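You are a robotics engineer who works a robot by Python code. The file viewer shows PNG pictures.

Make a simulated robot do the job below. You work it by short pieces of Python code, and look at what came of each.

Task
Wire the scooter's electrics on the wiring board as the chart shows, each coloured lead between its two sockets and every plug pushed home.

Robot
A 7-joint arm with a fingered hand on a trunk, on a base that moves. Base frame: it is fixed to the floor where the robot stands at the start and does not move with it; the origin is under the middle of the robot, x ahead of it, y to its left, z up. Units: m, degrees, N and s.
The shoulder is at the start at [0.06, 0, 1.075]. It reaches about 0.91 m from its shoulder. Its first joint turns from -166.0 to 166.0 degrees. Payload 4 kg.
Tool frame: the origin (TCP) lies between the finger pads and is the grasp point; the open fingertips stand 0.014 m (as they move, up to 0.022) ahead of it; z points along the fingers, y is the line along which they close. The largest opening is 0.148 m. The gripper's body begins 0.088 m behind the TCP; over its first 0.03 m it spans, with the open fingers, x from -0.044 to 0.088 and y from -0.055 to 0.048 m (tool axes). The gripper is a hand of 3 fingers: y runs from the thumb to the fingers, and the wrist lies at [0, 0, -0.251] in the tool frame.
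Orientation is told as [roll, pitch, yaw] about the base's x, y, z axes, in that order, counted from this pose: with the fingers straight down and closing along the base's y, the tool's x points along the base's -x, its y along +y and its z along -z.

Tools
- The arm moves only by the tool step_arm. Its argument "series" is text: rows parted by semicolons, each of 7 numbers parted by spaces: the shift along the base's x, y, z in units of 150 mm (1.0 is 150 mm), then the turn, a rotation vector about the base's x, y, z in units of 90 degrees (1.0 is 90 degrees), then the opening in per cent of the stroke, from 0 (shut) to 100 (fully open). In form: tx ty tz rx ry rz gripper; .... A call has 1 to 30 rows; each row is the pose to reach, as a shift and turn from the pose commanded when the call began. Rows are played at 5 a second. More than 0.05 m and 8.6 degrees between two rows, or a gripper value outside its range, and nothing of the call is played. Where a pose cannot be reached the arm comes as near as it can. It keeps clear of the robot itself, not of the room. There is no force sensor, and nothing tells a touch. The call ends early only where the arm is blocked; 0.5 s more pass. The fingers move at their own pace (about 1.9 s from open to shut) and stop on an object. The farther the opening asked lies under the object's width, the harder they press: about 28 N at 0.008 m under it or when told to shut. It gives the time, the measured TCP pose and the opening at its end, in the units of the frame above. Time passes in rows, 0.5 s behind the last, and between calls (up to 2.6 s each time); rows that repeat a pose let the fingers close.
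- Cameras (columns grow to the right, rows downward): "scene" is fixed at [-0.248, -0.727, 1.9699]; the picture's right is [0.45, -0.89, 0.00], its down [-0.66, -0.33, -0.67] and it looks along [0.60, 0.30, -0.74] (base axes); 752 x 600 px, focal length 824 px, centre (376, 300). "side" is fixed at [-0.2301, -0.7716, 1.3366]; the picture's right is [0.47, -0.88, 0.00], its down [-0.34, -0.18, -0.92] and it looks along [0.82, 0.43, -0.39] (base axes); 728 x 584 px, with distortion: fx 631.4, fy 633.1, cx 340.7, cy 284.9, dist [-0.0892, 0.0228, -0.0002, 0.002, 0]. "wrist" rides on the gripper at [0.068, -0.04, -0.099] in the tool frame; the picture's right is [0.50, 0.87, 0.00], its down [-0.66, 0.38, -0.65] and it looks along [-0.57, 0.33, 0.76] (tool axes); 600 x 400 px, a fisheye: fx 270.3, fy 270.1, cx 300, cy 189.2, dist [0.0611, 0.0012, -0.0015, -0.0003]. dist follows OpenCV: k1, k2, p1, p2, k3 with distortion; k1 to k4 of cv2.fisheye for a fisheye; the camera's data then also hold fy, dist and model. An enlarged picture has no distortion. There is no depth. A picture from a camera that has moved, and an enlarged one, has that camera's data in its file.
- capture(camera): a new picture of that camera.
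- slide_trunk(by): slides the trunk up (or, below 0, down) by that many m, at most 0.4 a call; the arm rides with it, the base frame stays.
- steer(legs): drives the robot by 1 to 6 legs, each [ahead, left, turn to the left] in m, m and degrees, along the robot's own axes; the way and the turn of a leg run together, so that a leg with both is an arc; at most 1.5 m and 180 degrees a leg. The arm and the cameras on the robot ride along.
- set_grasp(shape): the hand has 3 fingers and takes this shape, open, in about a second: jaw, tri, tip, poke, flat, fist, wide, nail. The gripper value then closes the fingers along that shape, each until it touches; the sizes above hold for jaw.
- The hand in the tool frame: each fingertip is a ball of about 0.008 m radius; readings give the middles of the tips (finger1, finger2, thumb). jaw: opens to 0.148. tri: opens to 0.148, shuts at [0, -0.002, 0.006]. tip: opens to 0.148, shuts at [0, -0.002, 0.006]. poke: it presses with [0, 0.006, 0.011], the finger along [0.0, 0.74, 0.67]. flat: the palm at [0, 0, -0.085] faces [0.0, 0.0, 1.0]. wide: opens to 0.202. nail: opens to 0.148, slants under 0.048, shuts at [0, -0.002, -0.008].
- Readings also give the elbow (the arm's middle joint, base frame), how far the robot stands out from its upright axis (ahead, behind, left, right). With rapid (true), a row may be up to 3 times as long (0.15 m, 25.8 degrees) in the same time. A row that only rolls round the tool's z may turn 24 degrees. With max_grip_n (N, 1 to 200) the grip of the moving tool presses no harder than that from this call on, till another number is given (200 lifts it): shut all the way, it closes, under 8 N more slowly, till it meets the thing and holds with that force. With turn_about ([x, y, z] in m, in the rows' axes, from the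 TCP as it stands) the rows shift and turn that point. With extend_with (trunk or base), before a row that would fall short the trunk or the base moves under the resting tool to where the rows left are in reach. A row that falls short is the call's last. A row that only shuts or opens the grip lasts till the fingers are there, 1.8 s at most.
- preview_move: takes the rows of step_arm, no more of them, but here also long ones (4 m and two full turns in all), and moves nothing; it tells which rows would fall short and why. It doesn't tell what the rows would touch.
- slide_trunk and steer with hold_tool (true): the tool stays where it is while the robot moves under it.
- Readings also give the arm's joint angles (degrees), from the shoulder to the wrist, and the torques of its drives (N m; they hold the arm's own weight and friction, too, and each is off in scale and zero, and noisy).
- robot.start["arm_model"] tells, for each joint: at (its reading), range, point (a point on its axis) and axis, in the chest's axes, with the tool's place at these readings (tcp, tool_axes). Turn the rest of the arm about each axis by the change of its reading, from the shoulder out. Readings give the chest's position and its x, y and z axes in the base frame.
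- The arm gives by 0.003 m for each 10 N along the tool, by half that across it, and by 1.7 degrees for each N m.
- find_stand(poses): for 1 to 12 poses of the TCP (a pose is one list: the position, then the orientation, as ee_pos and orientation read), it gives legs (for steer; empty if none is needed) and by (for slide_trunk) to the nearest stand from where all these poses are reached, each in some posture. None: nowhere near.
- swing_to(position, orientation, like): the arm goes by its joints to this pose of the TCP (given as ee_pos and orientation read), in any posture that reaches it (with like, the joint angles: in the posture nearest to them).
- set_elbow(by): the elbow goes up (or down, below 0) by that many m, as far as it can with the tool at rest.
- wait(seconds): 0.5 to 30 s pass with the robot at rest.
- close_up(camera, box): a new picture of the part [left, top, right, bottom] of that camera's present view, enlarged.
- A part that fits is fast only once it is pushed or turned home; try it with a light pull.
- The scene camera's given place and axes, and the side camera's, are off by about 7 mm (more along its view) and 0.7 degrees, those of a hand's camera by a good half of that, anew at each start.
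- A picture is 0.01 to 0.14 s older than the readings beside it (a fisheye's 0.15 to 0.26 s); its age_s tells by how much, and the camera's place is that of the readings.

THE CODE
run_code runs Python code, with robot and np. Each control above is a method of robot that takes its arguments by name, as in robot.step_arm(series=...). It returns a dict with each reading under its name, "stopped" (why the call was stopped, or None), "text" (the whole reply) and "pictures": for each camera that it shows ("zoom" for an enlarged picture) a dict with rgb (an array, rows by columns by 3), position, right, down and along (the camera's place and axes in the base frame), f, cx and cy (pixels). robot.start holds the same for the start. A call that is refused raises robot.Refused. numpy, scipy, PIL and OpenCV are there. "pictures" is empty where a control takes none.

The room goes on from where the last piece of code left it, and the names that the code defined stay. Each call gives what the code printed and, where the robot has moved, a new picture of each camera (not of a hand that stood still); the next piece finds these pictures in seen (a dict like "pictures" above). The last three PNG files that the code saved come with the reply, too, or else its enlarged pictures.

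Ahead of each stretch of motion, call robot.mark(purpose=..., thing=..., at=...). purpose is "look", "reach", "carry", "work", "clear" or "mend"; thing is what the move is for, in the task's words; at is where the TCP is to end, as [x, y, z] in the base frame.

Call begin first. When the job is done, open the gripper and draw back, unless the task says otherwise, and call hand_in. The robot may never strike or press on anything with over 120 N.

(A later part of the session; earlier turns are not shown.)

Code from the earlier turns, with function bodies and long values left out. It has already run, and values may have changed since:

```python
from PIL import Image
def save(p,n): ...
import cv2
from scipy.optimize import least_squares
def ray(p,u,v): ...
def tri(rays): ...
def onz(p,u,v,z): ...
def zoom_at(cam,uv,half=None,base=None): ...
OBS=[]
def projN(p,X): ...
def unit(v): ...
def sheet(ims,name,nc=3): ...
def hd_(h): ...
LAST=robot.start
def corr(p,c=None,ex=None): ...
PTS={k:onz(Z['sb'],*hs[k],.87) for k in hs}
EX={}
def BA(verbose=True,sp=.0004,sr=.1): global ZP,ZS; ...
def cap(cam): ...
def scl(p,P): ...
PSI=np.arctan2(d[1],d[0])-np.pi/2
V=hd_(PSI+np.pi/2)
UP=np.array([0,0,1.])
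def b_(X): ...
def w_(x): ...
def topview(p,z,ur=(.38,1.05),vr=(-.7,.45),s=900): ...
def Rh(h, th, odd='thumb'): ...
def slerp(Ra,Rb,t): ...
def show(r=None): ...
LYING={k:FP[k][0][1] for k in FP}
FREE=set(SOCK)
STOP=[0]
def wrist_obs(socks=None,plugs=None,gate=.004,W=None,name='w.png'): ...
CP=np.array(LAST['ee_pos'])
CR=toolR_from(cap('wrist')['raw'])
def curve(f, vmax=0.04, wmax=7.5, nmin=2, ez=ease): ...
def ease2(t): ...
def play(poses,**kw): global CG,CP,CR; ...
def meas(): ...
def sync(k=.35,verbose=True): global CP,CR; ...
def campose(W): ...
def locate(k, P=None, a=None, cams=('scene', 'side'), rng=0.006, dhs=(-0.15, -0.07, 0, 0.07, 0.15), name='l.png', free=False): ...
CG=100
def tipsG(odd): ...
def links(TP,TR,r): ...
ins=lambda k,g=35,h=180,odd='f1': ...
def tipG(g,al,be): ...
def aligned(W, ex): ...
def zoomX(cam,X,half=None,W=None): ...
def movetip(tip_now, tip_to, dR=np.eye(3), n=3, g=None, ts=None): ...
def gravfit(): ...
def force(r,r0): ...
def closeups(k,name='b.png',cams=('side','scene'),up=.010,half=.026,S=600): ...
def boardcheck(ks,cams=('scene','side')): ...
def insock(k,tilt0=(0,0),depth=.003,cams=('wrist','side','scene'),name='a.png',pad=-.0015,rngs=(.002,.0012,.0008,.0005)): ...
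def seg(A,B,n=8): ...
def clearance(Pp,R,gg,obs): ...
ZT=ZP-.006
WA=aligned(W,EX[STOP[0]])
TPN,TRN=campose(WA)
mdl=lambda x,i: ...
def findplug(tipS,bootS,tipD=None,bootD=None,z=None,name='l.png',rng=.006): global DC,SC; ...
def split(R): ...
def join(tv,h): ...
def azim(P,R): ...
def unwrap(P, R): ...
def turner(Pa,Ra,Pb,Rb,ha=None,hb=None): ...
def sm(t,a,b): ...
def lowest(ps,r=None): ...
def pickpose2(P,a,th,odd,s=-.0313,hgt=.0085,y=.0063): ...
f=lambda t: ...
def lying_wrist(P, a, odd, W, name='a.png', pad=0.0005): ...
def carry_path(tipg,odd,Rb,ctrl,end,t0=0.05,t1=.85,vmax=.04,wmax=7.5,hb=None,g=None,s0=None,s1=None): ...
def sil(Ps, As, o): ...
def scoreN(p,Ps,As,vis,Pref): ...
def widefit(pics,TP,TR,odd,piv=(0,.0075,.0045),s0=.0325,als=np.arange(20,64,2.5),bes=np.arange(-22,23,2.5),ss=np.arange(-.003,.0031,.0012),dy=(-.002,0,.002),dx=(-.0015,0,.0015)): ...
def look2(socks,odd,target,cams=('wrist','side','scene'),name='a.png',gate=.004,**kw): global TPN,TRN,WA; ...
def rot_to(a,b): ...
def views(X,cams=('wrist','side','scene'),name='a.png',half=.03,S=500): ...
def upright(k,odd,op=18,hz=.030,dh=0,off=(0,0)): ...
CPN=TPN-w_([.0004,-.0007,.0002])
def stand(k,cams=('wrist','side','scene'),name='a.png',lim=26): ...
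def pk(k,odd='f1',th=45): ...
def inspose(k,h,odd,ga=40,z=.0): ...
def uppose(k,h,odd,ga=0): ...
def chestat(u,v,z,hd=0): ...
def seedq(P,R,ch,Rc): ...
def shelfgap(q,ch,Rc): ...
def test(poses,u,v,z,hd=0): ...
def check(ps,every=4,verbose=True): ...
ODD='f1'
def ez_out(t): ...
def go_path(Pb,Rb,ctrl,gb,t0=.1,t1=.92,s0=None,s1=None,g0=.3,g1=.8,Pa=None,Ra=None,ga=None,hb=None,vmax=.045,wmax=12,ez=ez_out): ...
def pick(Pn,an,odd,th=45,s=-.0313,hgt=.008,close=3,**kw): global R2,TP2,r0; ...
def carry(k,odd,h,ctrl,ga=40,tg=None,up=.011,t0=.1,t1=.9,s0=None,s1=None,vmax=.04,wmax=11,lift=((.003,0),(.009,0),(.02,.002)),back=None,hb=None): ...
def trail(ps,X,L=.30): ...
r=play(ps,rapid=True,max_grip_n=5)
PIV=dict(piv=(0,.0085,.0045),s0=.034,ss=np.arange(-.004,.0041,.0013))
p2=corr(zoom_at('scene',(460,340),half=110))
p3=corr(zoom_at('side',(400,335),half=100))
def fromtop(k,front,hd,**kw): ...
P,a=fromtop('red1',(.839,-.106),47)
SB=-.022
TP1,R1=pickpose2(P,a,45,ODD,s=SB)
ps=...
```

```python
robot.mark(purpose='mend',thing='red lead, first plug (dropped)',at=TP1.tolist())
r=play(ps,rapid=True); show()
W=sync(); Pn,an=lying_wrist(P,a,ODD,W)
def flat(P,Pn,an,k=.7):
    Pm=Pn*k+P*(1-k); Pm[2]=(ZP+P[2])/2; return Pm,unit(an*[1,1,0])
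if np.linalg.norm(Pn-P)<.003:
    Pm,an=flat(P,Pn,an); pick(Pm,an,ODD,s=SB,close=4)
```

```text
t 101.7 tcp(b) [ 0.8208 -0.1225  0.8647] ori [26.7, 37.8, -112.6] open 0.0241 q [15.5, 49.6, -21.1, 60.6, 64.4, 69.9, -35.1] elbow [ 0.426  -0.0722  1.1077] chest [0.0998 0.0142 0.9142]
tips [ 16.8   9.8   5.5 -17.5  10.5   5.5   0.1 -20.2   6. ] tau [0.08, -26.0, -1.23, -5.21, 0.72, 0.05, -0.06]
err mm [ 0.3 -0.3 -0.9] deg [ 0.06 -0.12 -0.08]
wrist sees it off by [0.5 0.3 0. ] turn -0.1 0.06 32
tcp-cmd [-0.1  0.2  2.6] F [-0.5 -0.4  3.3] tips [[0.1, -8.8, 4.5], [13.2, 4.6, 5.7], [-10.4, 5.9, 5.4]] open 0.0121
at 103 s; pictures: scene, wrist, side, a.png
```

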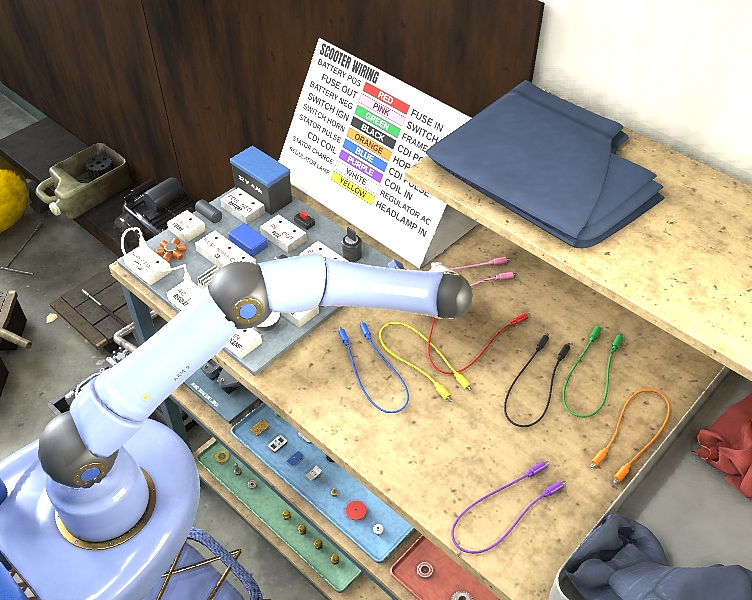

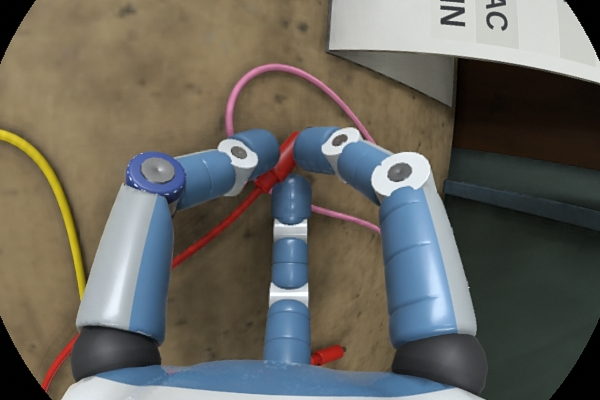

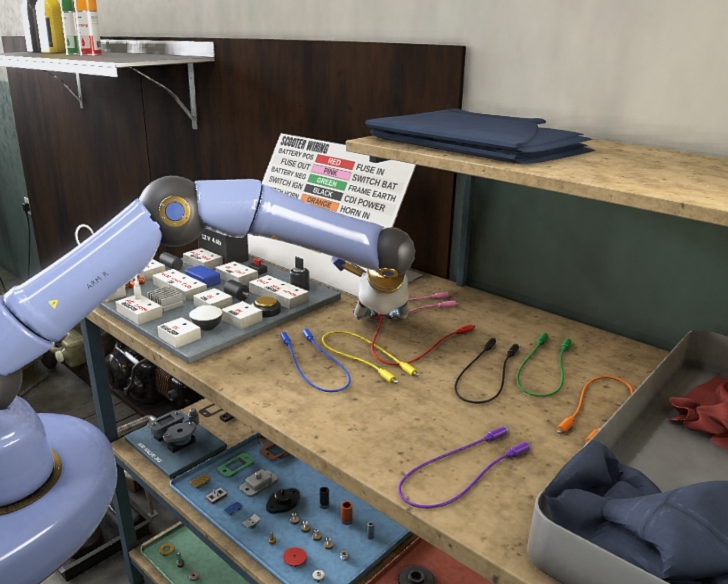

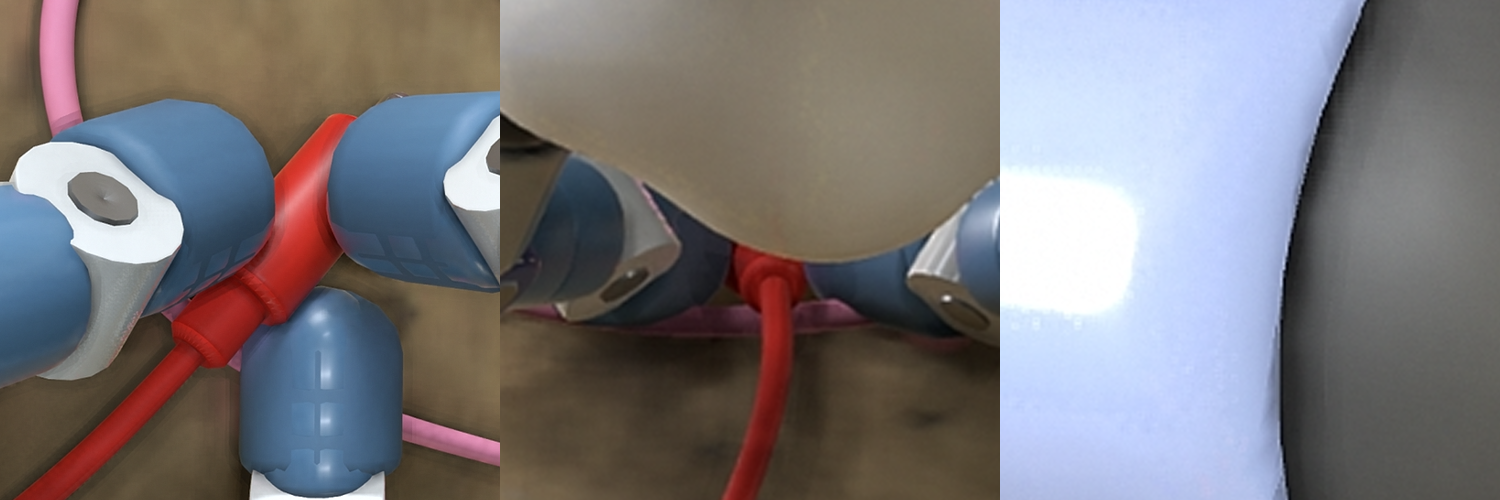

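```python
robot.mark(purpose='carry',thing='red lead, first plug to FUSE IN',at=(PTS['FIN']+UP*.04).tolist())
P0=CP.copy()
r=play([(P0+UP*z-an*b,CR,CG) for z,b in ((.003,0),(.009,0),(.02,.002),(.036,.006))]); print(tipsG(ODD))
PIVB=dict(piv=(0,.0085,.0045),s0=.023,ss=np.arange(-.004,.0061,.0013),als=np.arange(36,68,2.5))
gg,al,be,P,a=look2([],ODD,None,**PIVB)
```

```text
[[0.5, -8.1, 4.0], [13.0, 5.3, 5.7], [-11.0, 6.6, 5.2]]

wide [0.22 0.11 0.1 ] [48. 13.] [ 3.8 -1.5  2. ]
in hand G [ 4.9 -9.6 23.2] alpha 46.8 beta 11.9 0.1 [28, 12, 0]
at 104 s; pictures: scene, wrist, side, a.png
```

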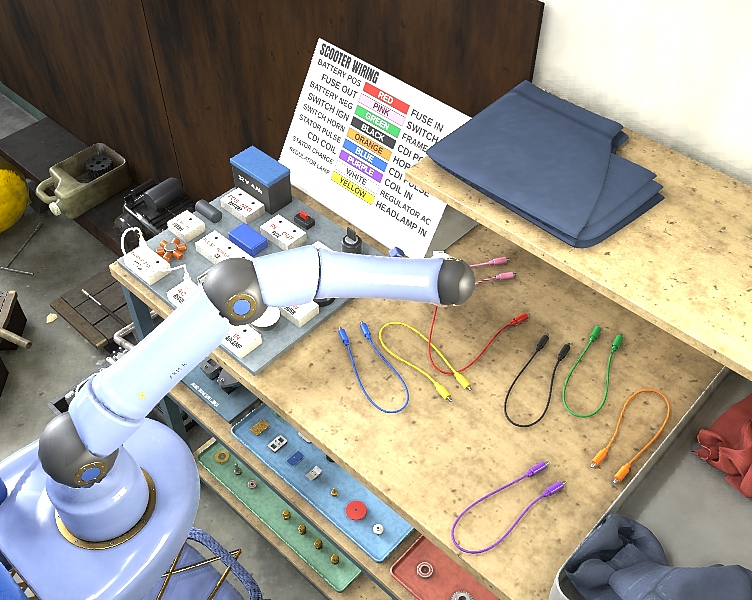

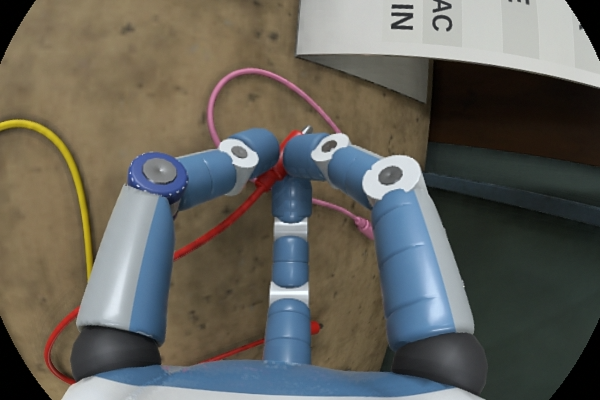

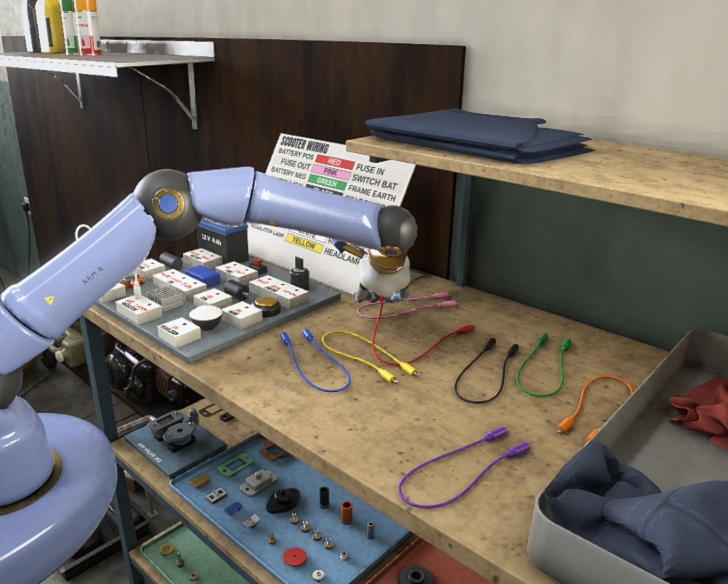

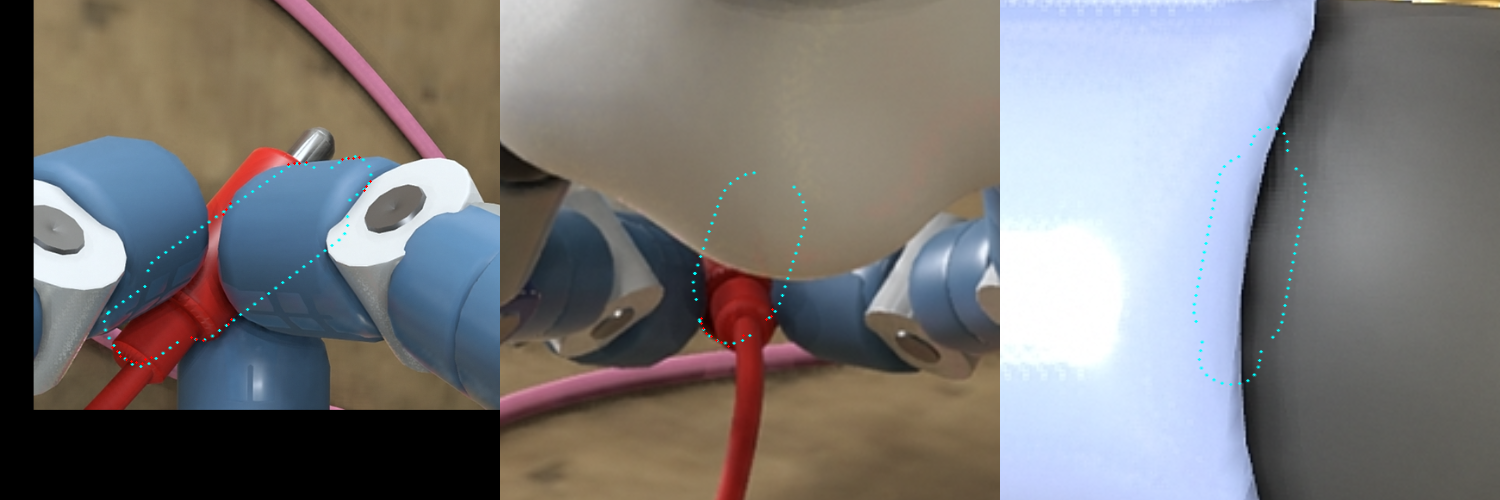

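```python
TGB=np.array([0,-.012,.0285])
ps=carry('FIN',ODD,145,[b_(CP+UP*.04-an*.02),(.70,-.12,ZS+.12),(.62,.02,ZS+.13),(.67,.19,ZS+.11)],ga=42,tg=TGB,lift=(),s0=.15,s1=.92,up=.012,wmax=8.3)
check(ps); trail(ps,PTS['red2']-LYING['red2']*.02)
r=play(ps); show(); print(tipsG(ODD)); r0=r
views(PTS['FIN']+UP*.025,half=.034)
```

```text
3 [ 12  40 -25  70  62  70 -36] [ 0.784 -0.124  0.91 ] 0.045
   7 [ -3  20 -29  92  47  54 -51] [ 0.723 -0.071  0.949] 0.069
   11 [-28   6 -28 104   8  38 -36] [0.682 0.037 0.968] 0.143
   15 [-44  14 -23  96 -23  45 -21] [0.689 0.148 0.96 ] 0.247
   19 [-48  28 -20  82 -32  56 -32] [0.718 0.205 0.935] 0.315
   23 [-47  34 -20  80 -34  55 -36] [0.729 0.216 0.904] 0.337
   24 [-48  34 -20  80 -34  55 -35] [0.73  0.216 0.899] 0.339
rows 25 ik err 0.0001 shelf gap 0.041 joint margin 43 lowest [42, 51, 62, 72, 82, 92, 101, 109, 116, 122, 126, 128, 129, 129, 127, 122, 116, 109, 102, 93, 85, 76, 69, 62, 56]
other boot ends near [ 0.769 -0.071] heading -82
t 109.8 tcp(b) [0.7289 0.2163 0.8969] ori [-24.5, -35.8, -12.9] open 0.0089 q [-47.6, 33.9, -19.4, 80.6, -35.0, 54.6, -34.5] elbow [0.3138 0.1651 1.1755] chest [0.0999 0.0143 0.9144]
tips [  6.2   3.9   2.3  -9.3   8.6   5.3  -0.2 -12.8   5.2] tau [0.21, -22.75, -1.95, -5.47, -0.51, -0.02, -0.05]
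[[0.3, -7.3, 2.3], [12.1, 3.8, 5.3], [-11.0, 6.6, 5.2]]
at 110 s; pictures: scene, wrist, side, a.png
```

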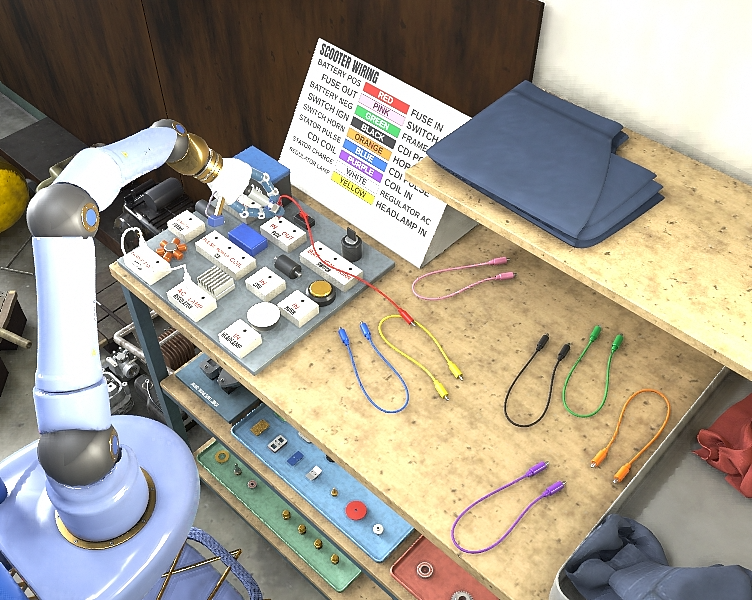

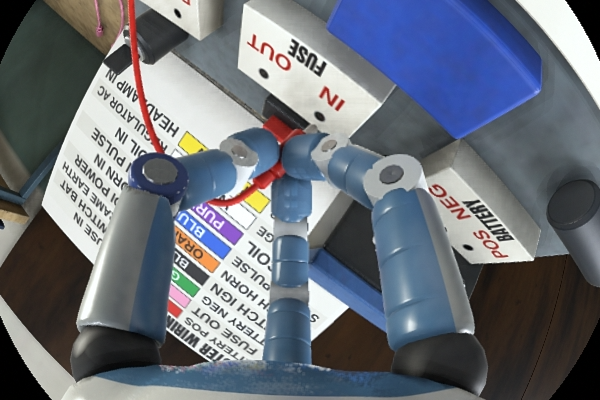

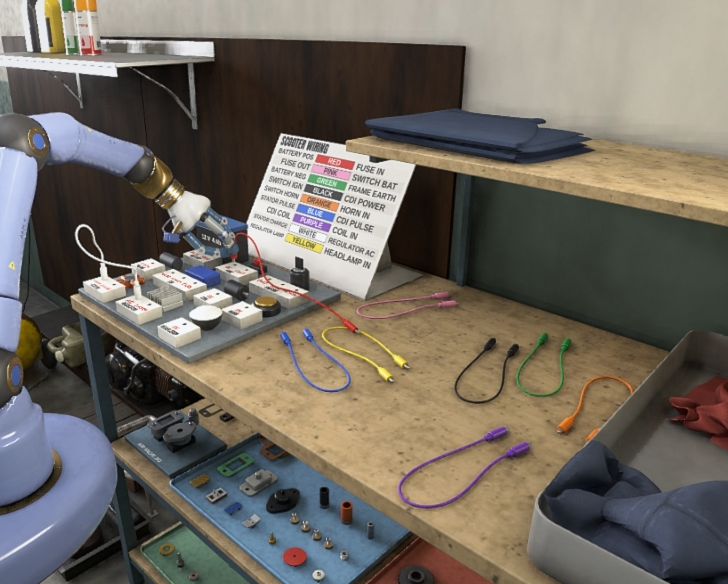

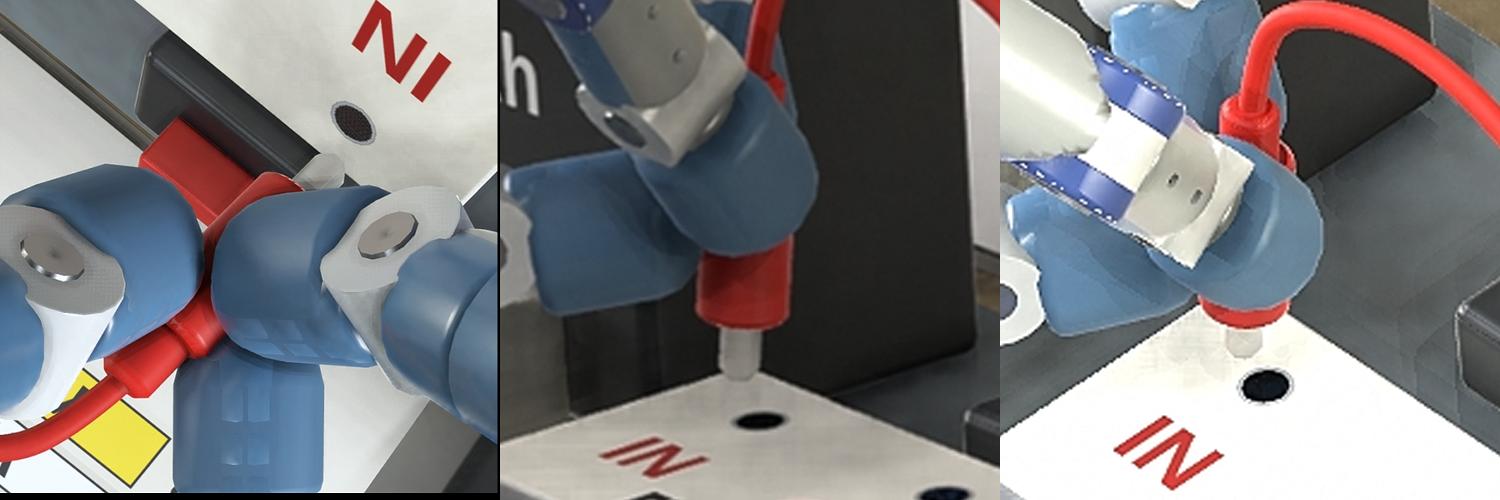

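```python
VW=[]
def near(k,n=4): return sorted([s for s in FREE],key=lambda s:np.linalg.norm(PTS[s]-PTS[k]))[:n]
def views(X,cams=('wrist','side','scene'),name='a.png',half=.03,S=500,socks=None,mark=None):
    global VW,WA,TPN,TRN
    W=cap('wrist'); ex=np.zeros(6)
    if socks:
        n0=len(OBS); wrist_obs(socks=socks,plugs=[],gate=.004,W=W); ob=OBS[n0:]
        if ob:
            f=lambda e:np.concatenate([(projN(corr(o['p'],None,e),PTS[o['id']])[0]-o['uv'])/o['sig'] for o in ob]+[e[:3]/.001,e[3:]/np.radians(.1)])
            ex=least_squares(f,np.zeros(6),x_scale=.001,loss='soft_l1').x; EX[STOP[0]]=ex
    WA=aligned(W,ex); TPN,TRN=campose(WA); ims=[]; VW=[]
    for c in cams:
        p=zoomX(c,X,half=72 if c=='wrist' else None,W=WA); sc=scl(p,X); q=projN(p,X)[0]; h=half*sc; kk=S/(2*h)
        M=np.array([[kk,0,-(q[0]-h)*kk+.5*kk-.5],[0,kk,-(q[1]-h)*kk+.5*kk-.5]]); im=cv2.warpAffine(p['rgb'],M,(S,S),flags=cv2.INTER_CUBIC)
        if mark is not None: cv2.drawMarker(im,tuple(np.round((projN(p,mark)[0]-(q-h))*kk-.5).astype(int)),(255,0,255),cv2.MARKER_CROSS,8,1)
        ims.append(im); VW.append((p,q-h,kk,S))
    sheet(ims,name,len(ims))
def vray(x,y):
    i=int(x//VW[0][3]); p,o,kk,S=VW[i]; return ray(p,*(np.array([x-i*S,y])/kk+o))
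def pt(*qs,ref=None):
    X,e=tri([vray(*q) for q in qs]); print('point',np.round(b_(X-(ref if ref is not None else 0))*1000,1),'miss',np.round(np.array(e)*1000,1)); return X
views(PTS['FIN']+UP*.02,half=.032,socks=near('FIN'),mark=PTS['FIN'])
```

```text
FIN 1.0 ok; FOUT 1.0 ok; BNEG -;
at 110 s; pictures: a.png
```

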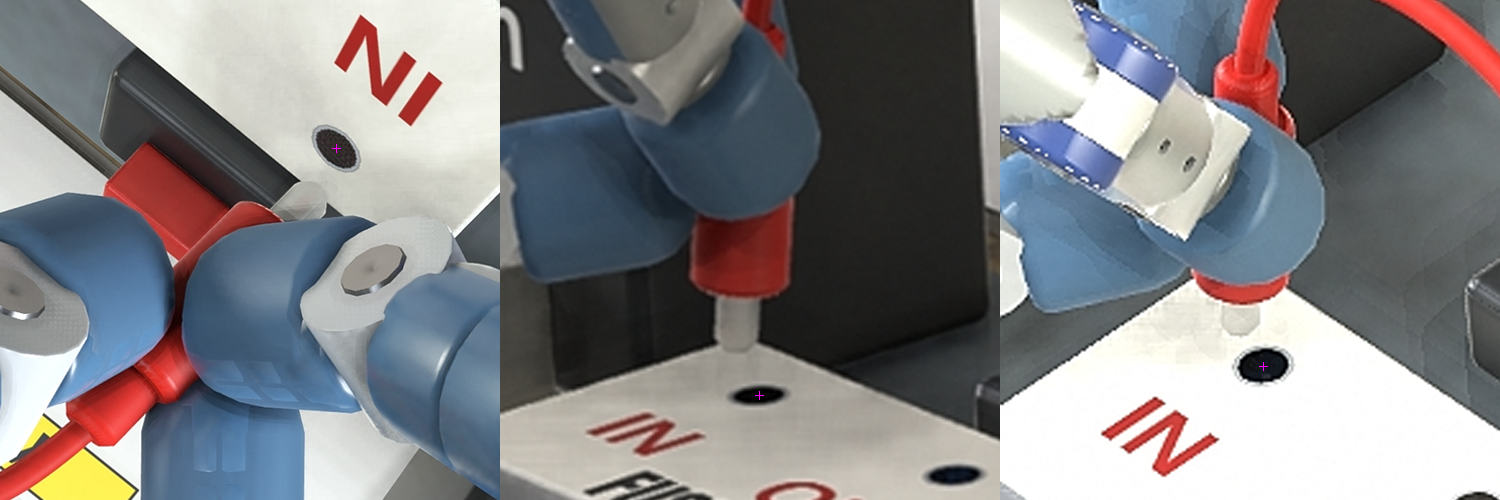

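```python
H=PTS['FIN']
tip=pt((308,200),(736,334),(1241,317),ref=H); top=pt((88,425),(1246,72),ref=H); ax=unit(tip-top); print(b_(ax),np.linalg.norm(tip-top))
def mouth(k,tip,ax,frac=1.,dep=-.0012):
    global r0,CPN
    H=PTS[k]; dR=slerp(np.eye(3),rot_to(ax,-UP),frac); CPN=CP.copy(); r0=LAST
    ps=movetip(tip,H+UP*.0045,dR,n=2); Pe,Re,g=ps[-1]
    ps+=[(Pe-UP*.002,Re,g),(Pe+UP*(dep-.0045),Re,g)]
    r=play(ps); print('F',force(r,r0),'tips',tipsG(ODD),'lag',np.round(b_(np.array(r['ee_pos'])-CP)*1000,1))
robot.mark(purpose='work',thing='push the red plug home in FUSE IN',at=(H+UP*.02).tolist())
mouth('FIN',tip,ax)
views(H+UP*.02,half=.032,socks=['FOUT'],mark=H)
```

```text
point [-1.5  1.5  9. ] miss [0.7 0.6 0.2]
point [ 1.3 -1.5 50.7] miss [0.4 0.4]
[-0.0674  0.0727 -0.9951] 0.041919765629684635
F [-0.4  0.6  3. ] tips [[0.3, -7.3, 2.3], [12.1, 3.8, 5.3], [-11.0, 6.6, 5.2]] lag [-1.5 -0.6  0.6]
FOUT 1.0 ok;
at 111 s; pictures: scene, wrist, side, a.png
```

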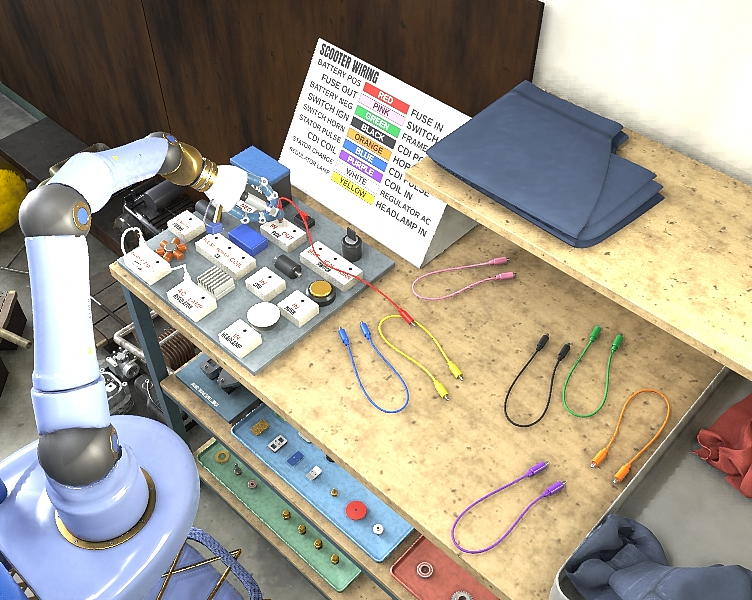

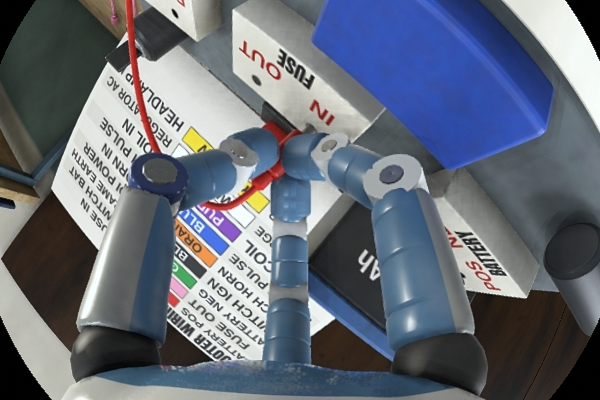

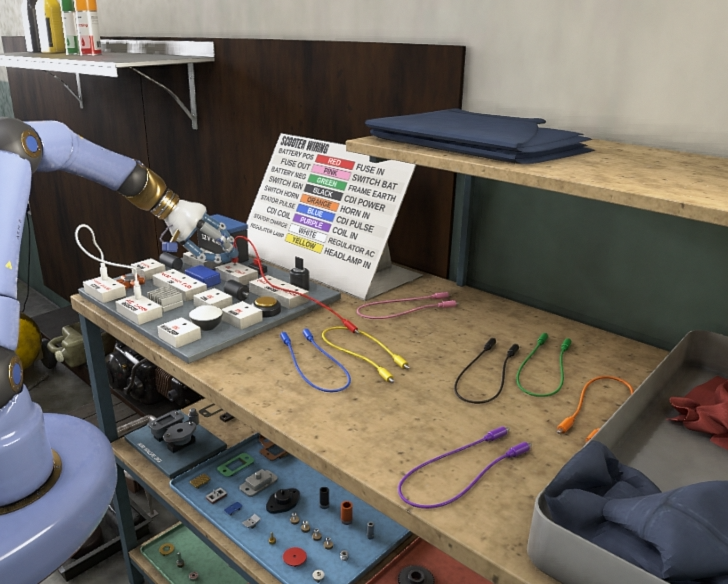

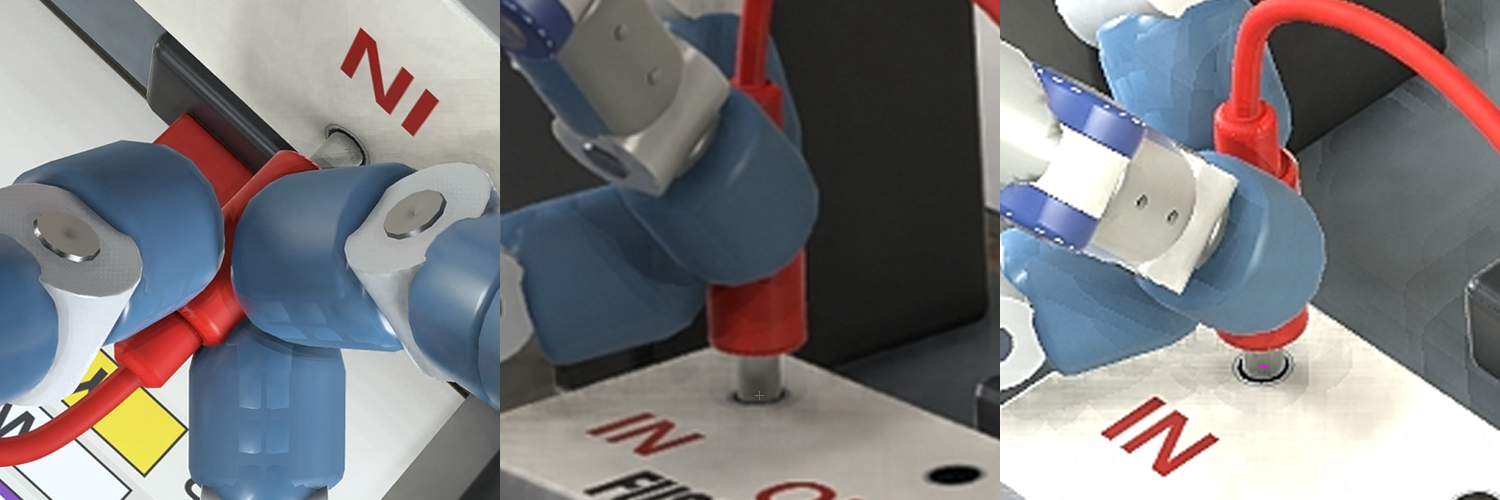

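```python
def upright(k,op=18,hz=.029,dh=0,off=(0,0),tilt=None):
    Pa,Ra=CP.copy(),CR.copy(); tv,h=unwrap(Pa,Ra); Rb=join(np.zeros(3) if tilt is None else tilt,h+dh); Pb=PTS[k]+UP*.0235-Rb[:,2]*.0055+UP*(hz-.029)+w_([off[0],off[1],0])
    T=turner(Pa,Ra,Pb,Rb,ha=h,hb=h+dh); P1=Pa+UP*.0015
    f=lambda t:(P1+(Pb-P1)*t,T(t,t*t),op)
    return [(P1,Ra,op)]+curve(f,.02,12,ez=ease2)
def clr(k,ps,hd):
    H=PTS[k]
    for lean in (0,11):
        ax=unit(UP+hd_(np.radians(hd)+PSI)*np.tan(np.radians(lean)))
        print([min(clearance(p[0],p[1],p[2],[(seg(H+ax*.0065,H+ax*.031),.006),(seg(H+ax*.031,H+ax*.04),.004)])[0]) for p in ps])
    print('above block',[clearance(p[0],p[1],p[2],[])[1] for p in ps])
ps=upright('FIN',dh=-25,off=(.001,-.003)); clr('FIN',ps,-75); check(ps,verbose=False)
r=play(ps,max_grip_n=25,rapid=True); show()
views(H+UP*.02,half=.032,socks=['FOUT'],mark=H)
```

```text
[4, 4, 4, 4, 5, 4, 3]
[1, 0, 0, 2, 3, 5, 5]
above block [0, 3, 5, 7, 10, 12, 14]
rows 7 ik err 0.0001 shelf gap 0.243 joint margin 24 lowest [37, 40, 42, 44, 47, 50, 51]
t 113.1 tcp(b) [0.7396 0.2072 0.8874] ori [0.2, -0.1, -45.5] open 0.0257 q [-19.8, 52.0, -4.2, 36.7, 3.4, 91.3, -43.3] elbow [0.4297 0.1093 1.0956] chest [0.0997 0.0142 0.9145]
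tips [ 18.1   9.8   5.3 -17.6   9.7   6.3  -0.1 -21.    5.7] tau [0.34, -26.73, 0.01, -5.21, 0.11, 0.17, -0.08]
FOUT 2.6 ok;
at 113 s; pictures: scene, wrist, side, a.png
```

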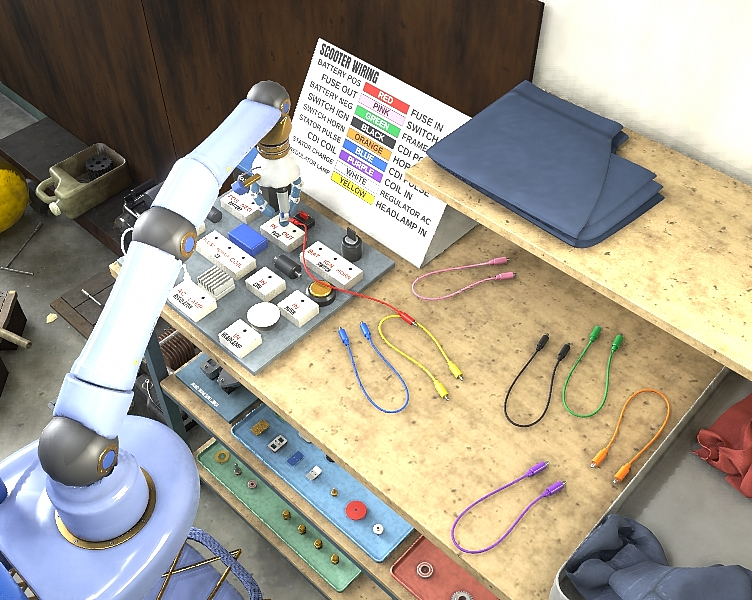

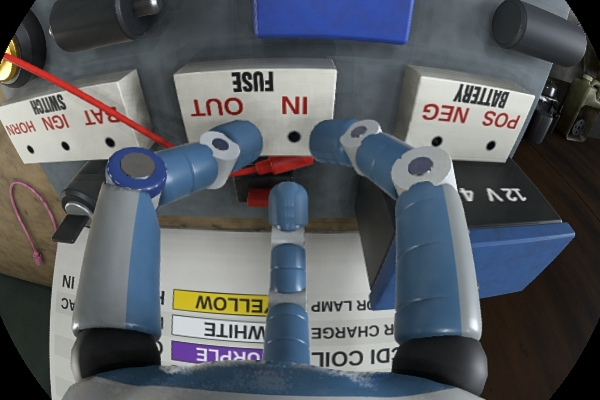

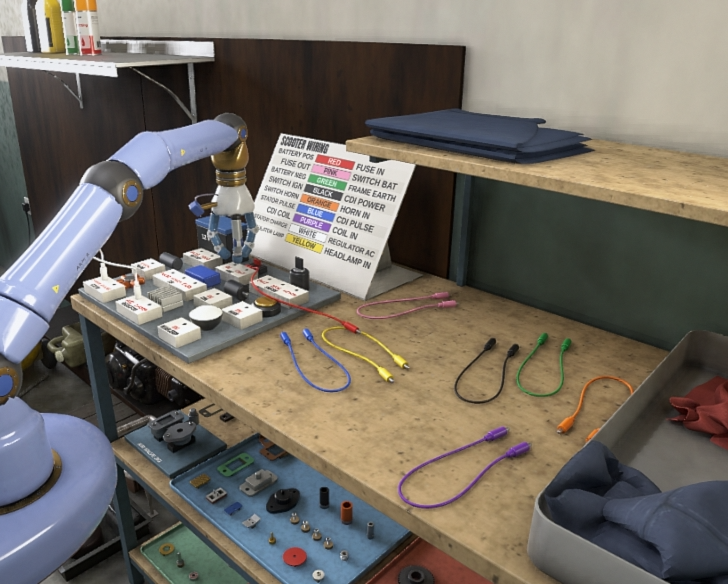

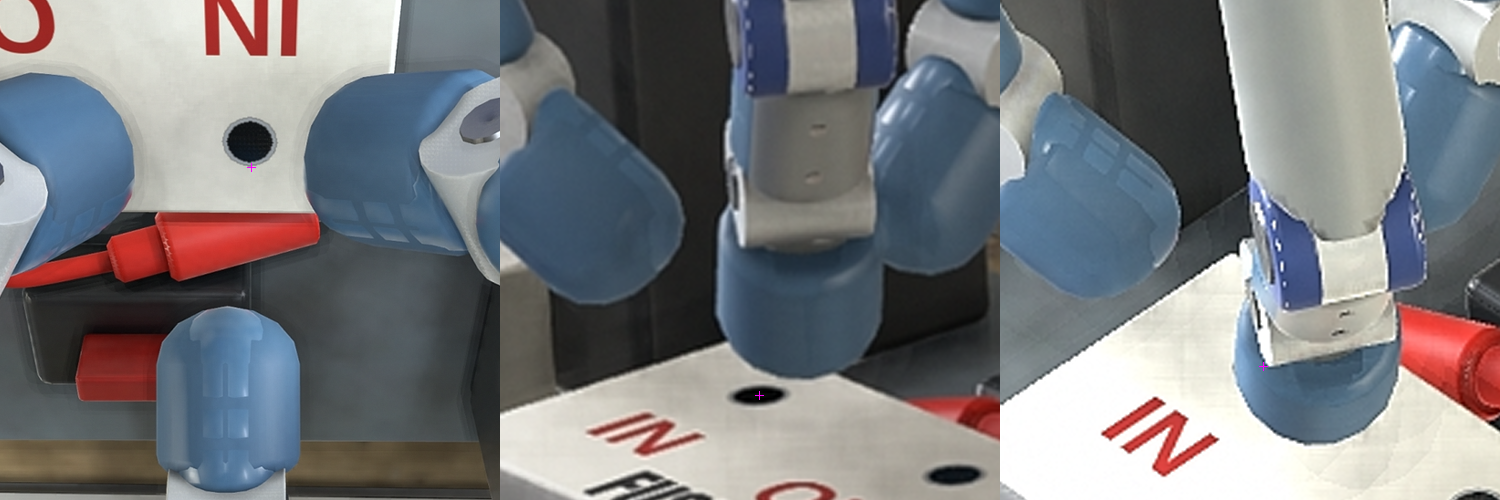

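```python
views(w_([.76,.185,ZS-.005]),half=.05,S=600,socks=['FIN','FOUT','BNEG','SBAT'],mark=H)
print(WA['age_s'] if 'age_s' in WA else WA.keys())
p2=corr(zoom_at('scene',(345,270),half=90)); save(p2,'b.png')
```

```text
FIN 1.3 ok; FOUT 2.6 ok; BNEG 1.7 ok; SBAT 1.5 ok; 
0.22
at 113 s; pictures: a.png, b.png
```

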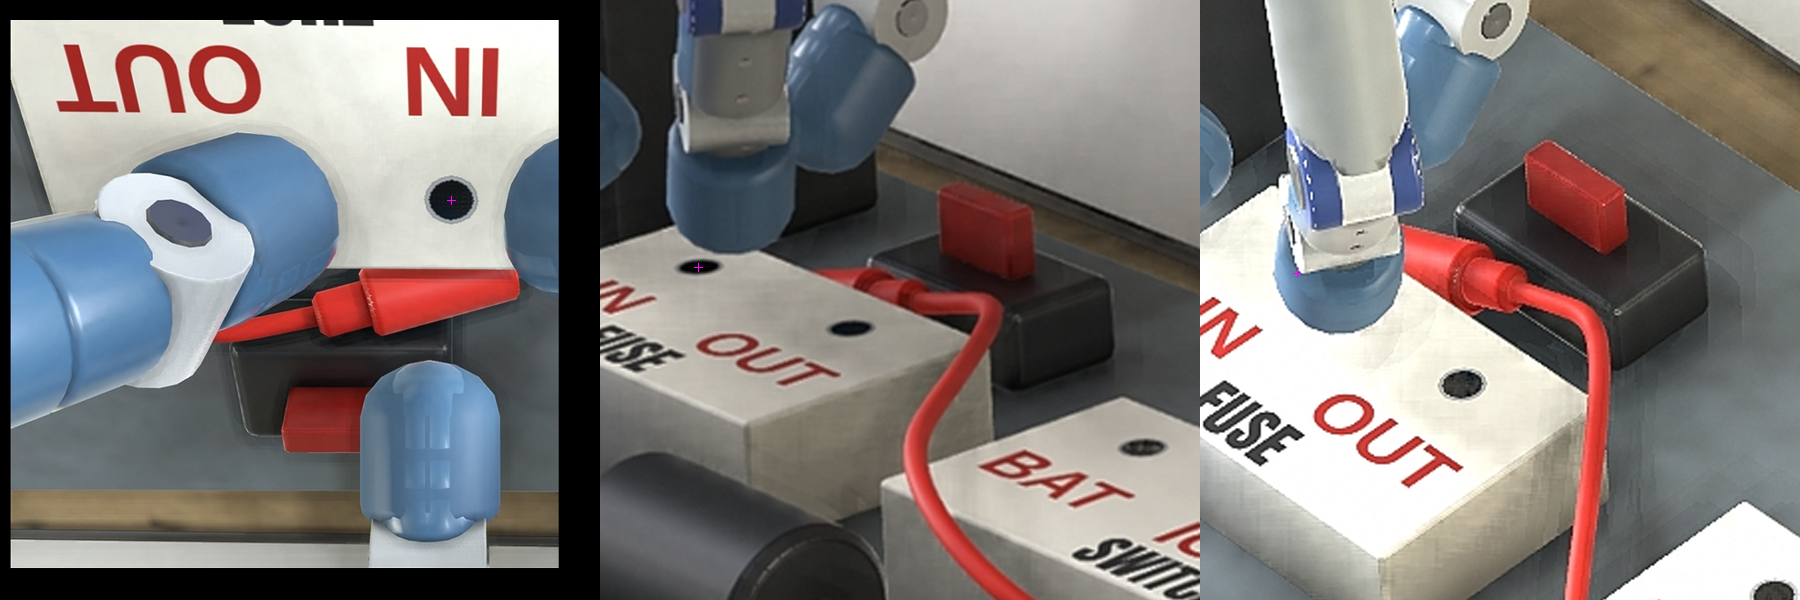

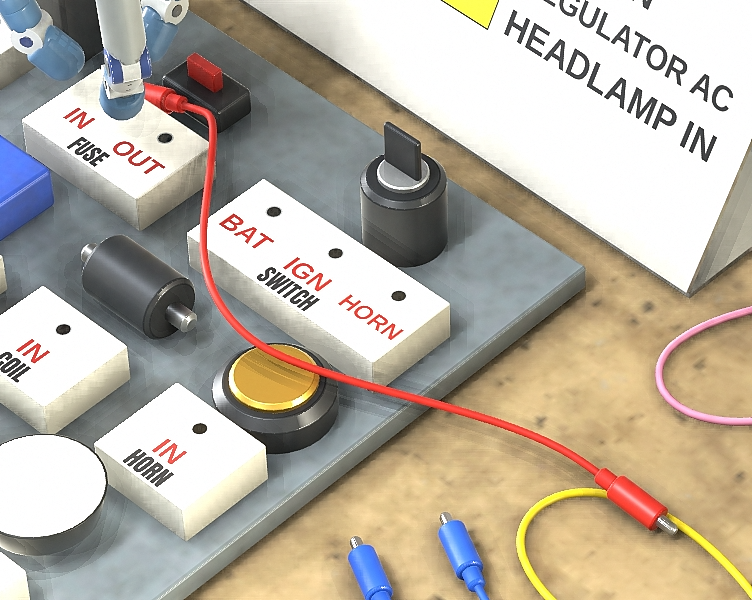

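```python
X=onz(p2,636,502,ZP); Xt=onz(p2,672,528,ZP); print(b_(X),b_(Xt))
a=unit(Xt-X); P,a=locate('red2',X+a*.013,a,free=True)
Image.fromarray(topview(corr(zoom_at('scene',(410,350),half=90)),ZP-.003,ur=(.55,.82),vr=(-.36,.0),s=2400)).save('c.png')
```

```text
[ 0.7403 -0.1244  0.8252] [ 0.7397 -0.1459  0.8252]
red2 front(b) [ 0.7395 -0.1393  0.8252] hd -87.0 pitch -8.8 0.01 236
at 113 s; pictures: l.png, c.png
```

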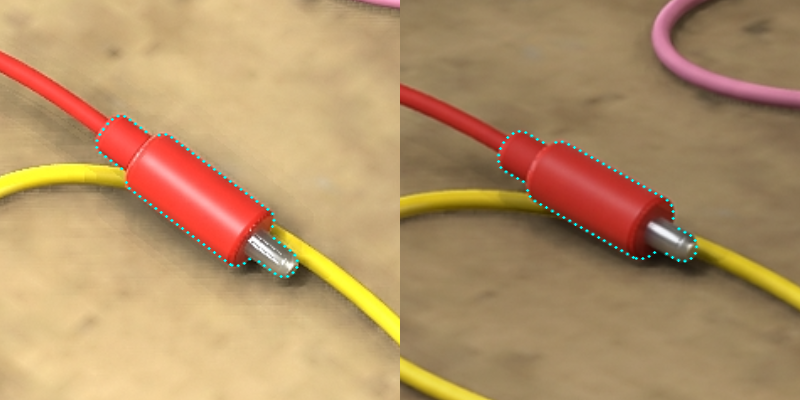

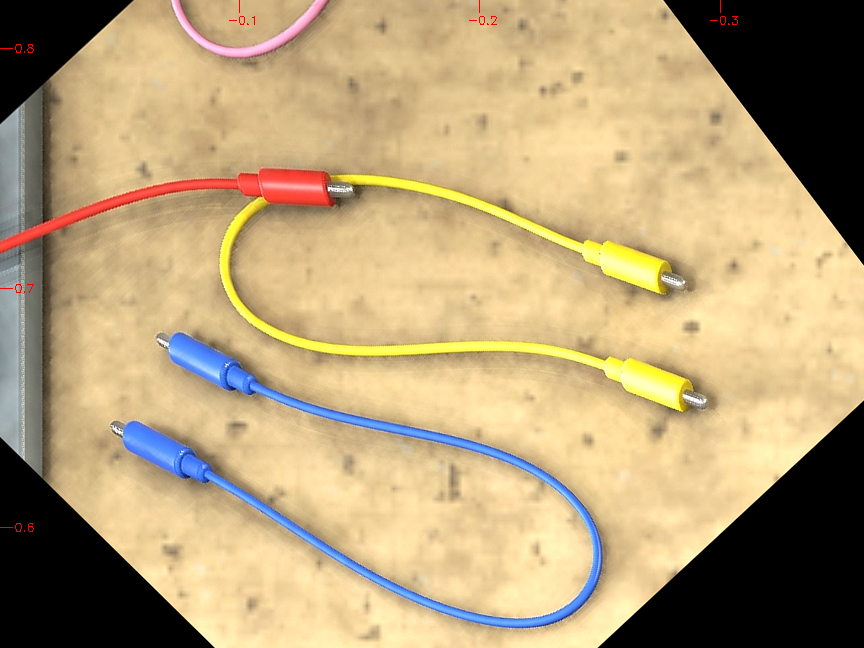

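```python
ODD='thumb'; af=unit(a*[1,1,0]); Pf=np.r_[P[:2],ZP]
TP1,R1=pickpose2(Pf,af,40,ODD,s=SB); print(b_(TP1))
ezm=lambda t:.5*ease2(t)+.5*ez_out(t)
ps=go_path(TP1+UP*.028,R1,[b_(CP+UP*.07),(.71,.10,ZS+.13),(.73,-.11,ZS+.11),b_(TP1+UP*.06)],16,t0=.2,t1=.9,ez=ezm,wmax=8.3)
check(ps,verbose=False)
robot.mark(purpose='mend',thing='red lead, by its free plug',at=TP1.tolist())
r=play(ps); show()
W=sync(); Pn,an=lying_wrist(P,a,ODD,W,name='b.png')
if np.linalg.norm(Pn-P)<.003:
    Pm,an=flat(P,Pn,an); pick(Pm,an,ODD,th=40,s=SB,close=4)
```

```text
[ 0.7384 -0.1187  0.836 ]
rows 15 ik err 0.0001 shelf gap 0.063 joint margin 16 lowest [71, 89, 104, 114, 120, 120, 115, 105, 92, 77, 62, 48, 36, 28, 24]
t 116.5 tcp(b) [ 0.7393 -0.1184  0.8629] ori [-40.1, -0.1, -12.8] open 0.0238 q [-11.1, 43.6, -14.7, 68.0, -31.9, 70.3, -81.4] elbow [0.4161 0.0566 1.1349] chest [0.0998 0.0142 0.9144]
tips [ 16.6   9.2   5.5 -16.7  11.1   5.9  -0.1 -20.    6.8] tau [-0.02, -25.83, -1.96, -4.85, -0.55, 0.13, -0.04]
err mm [ 0.6  0.1 -1.6] deg [-0.09 -0.08  0.15]
wrist sees it off by [-0.6 -0.1  0. ] turn 1.9 0.05 26
tcp-cmd [0.2 0.2 1.4] F [-0.5  1.5  3. ] tips [[12.7, 5.6, 4.9], [-12.2, 4.3, 4.5], [-0.7, -12.1, 4.9]] open 0.0135
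at 118 s; pictures: scene, wrist, side, b.png, a.png
```

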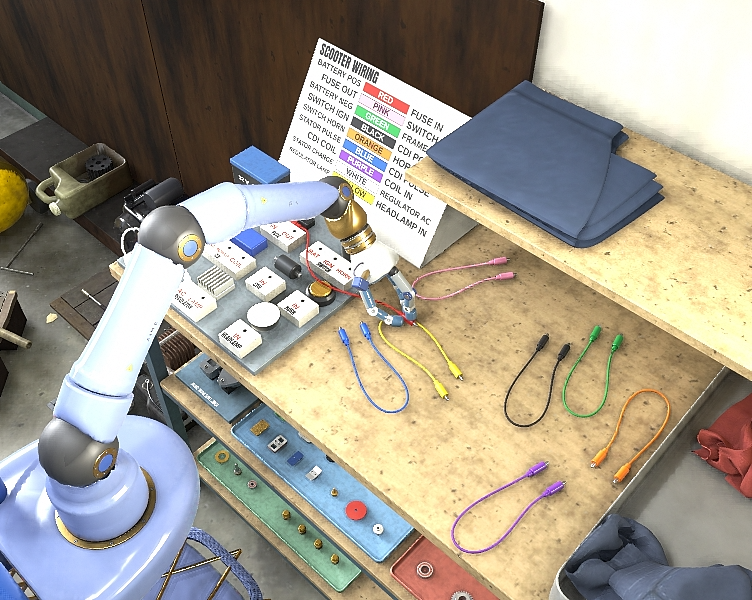

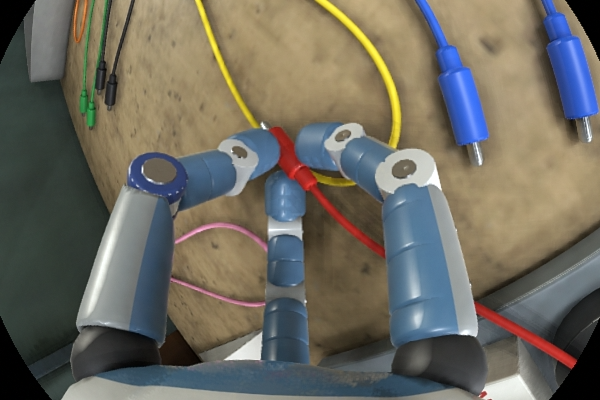

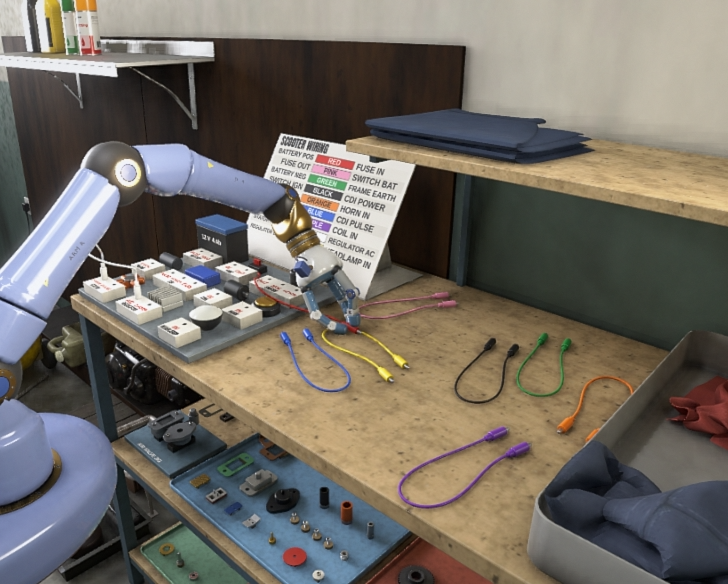

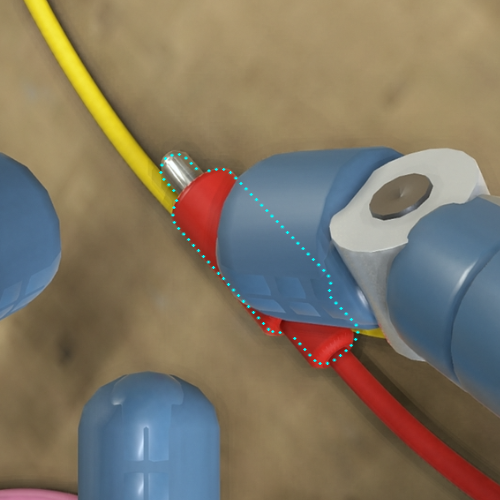

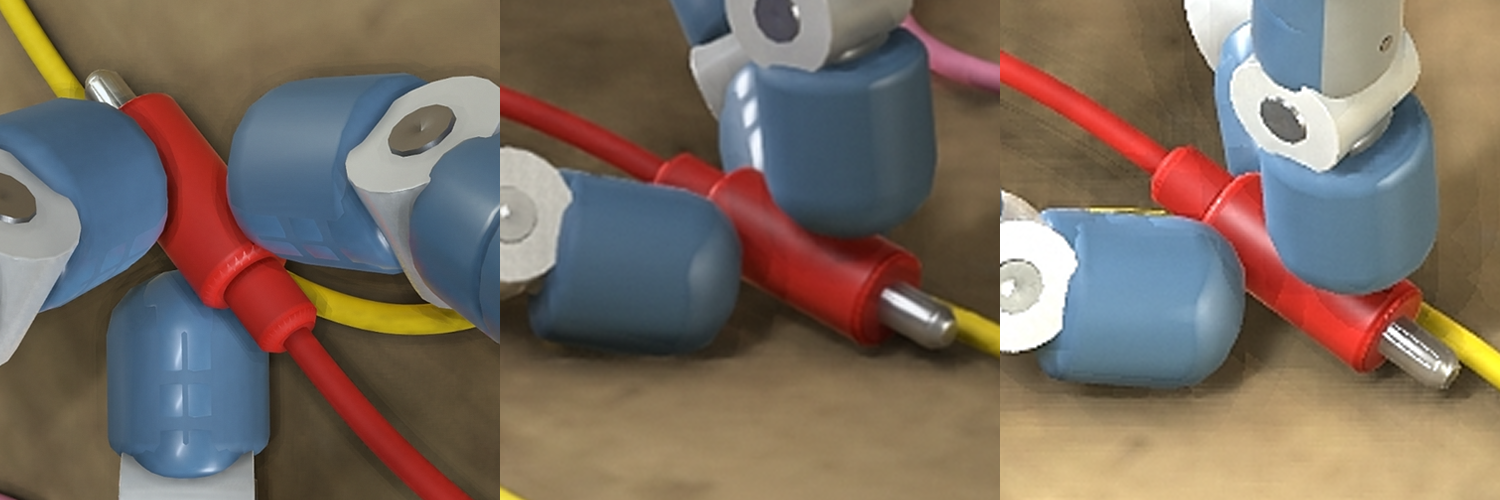

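```python
robot.mark(purpose='mend',thing='red lead: draw the fallen plug out onto the bench',at=w_([.77,-.41,ZT+.055]).tolist())
Pa=CP+UP*.02
pre=[(CP+UP*z-an*b,CR,CG) for z,b in ((.003,0),(.009,.001),(.02,.003))]
ps=pre+go_path(w_([.77,-.41,ZT+.055]),Rh(-80,50,'thumb'),[(.72,-.09,ZT+.12),(.62,-.10,ZT+.30),(.60,-.30,ZT+.20),(.70,-.36,ZT+.04)],CG,Pa=pre[-1][0],ga=CG,ez=ezm,wmax=8.3,vmax=.028,t0=0,t1=.6)
check(ps); trail(ps,w_([.76,.18,ZP]),L=.335)
```

```text
3 [-14  41 -17  72 -32  68 -82] [ 0.733 -0.112  0.871] 0.105
   7 [-17  32 -18  76 -35  73 -85] [ 0.702 -0.112  0.947] 0.074
   11 [-16  22 -21  82 -40  72 -89] [ 0.664 -0.154  1.002] 0.06
   15 [-10  20 -24  89 -44  61 -92] [ 0.651 -0.235  0.995] 0.071
   19 [  0  31 -25  84 -42  48 -95] [ 0.678 -0.32   0.937] 0.058
   23 [  9  45 -22  68 -37  46 -99] [ 0.728 -0.378  0.885] 0.044
   27 [  14   56  -18   50  -34   52 -106] [ 0.765 -0.407  0.874] 0.038
   28 [  15   57  -18   47  -33   53 -107] [ 0.77  -0.41   0.874] 0.036
rows 29 ik err 0.0002 shelf gap 0.036 joint margin 42 lowest [1, 7, 18, 33, 51, 70, 90, 109, 127, 143, 156, 165, 170, 170, 166, 158, 146, 132, 116, 100, 84, 70, 57, 48, 42, 38, 36, 36, 37]
other boot ends near [ 0.718 -0.082] heading 99
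at 118 s; pictures: none, as the robot has not moved
```

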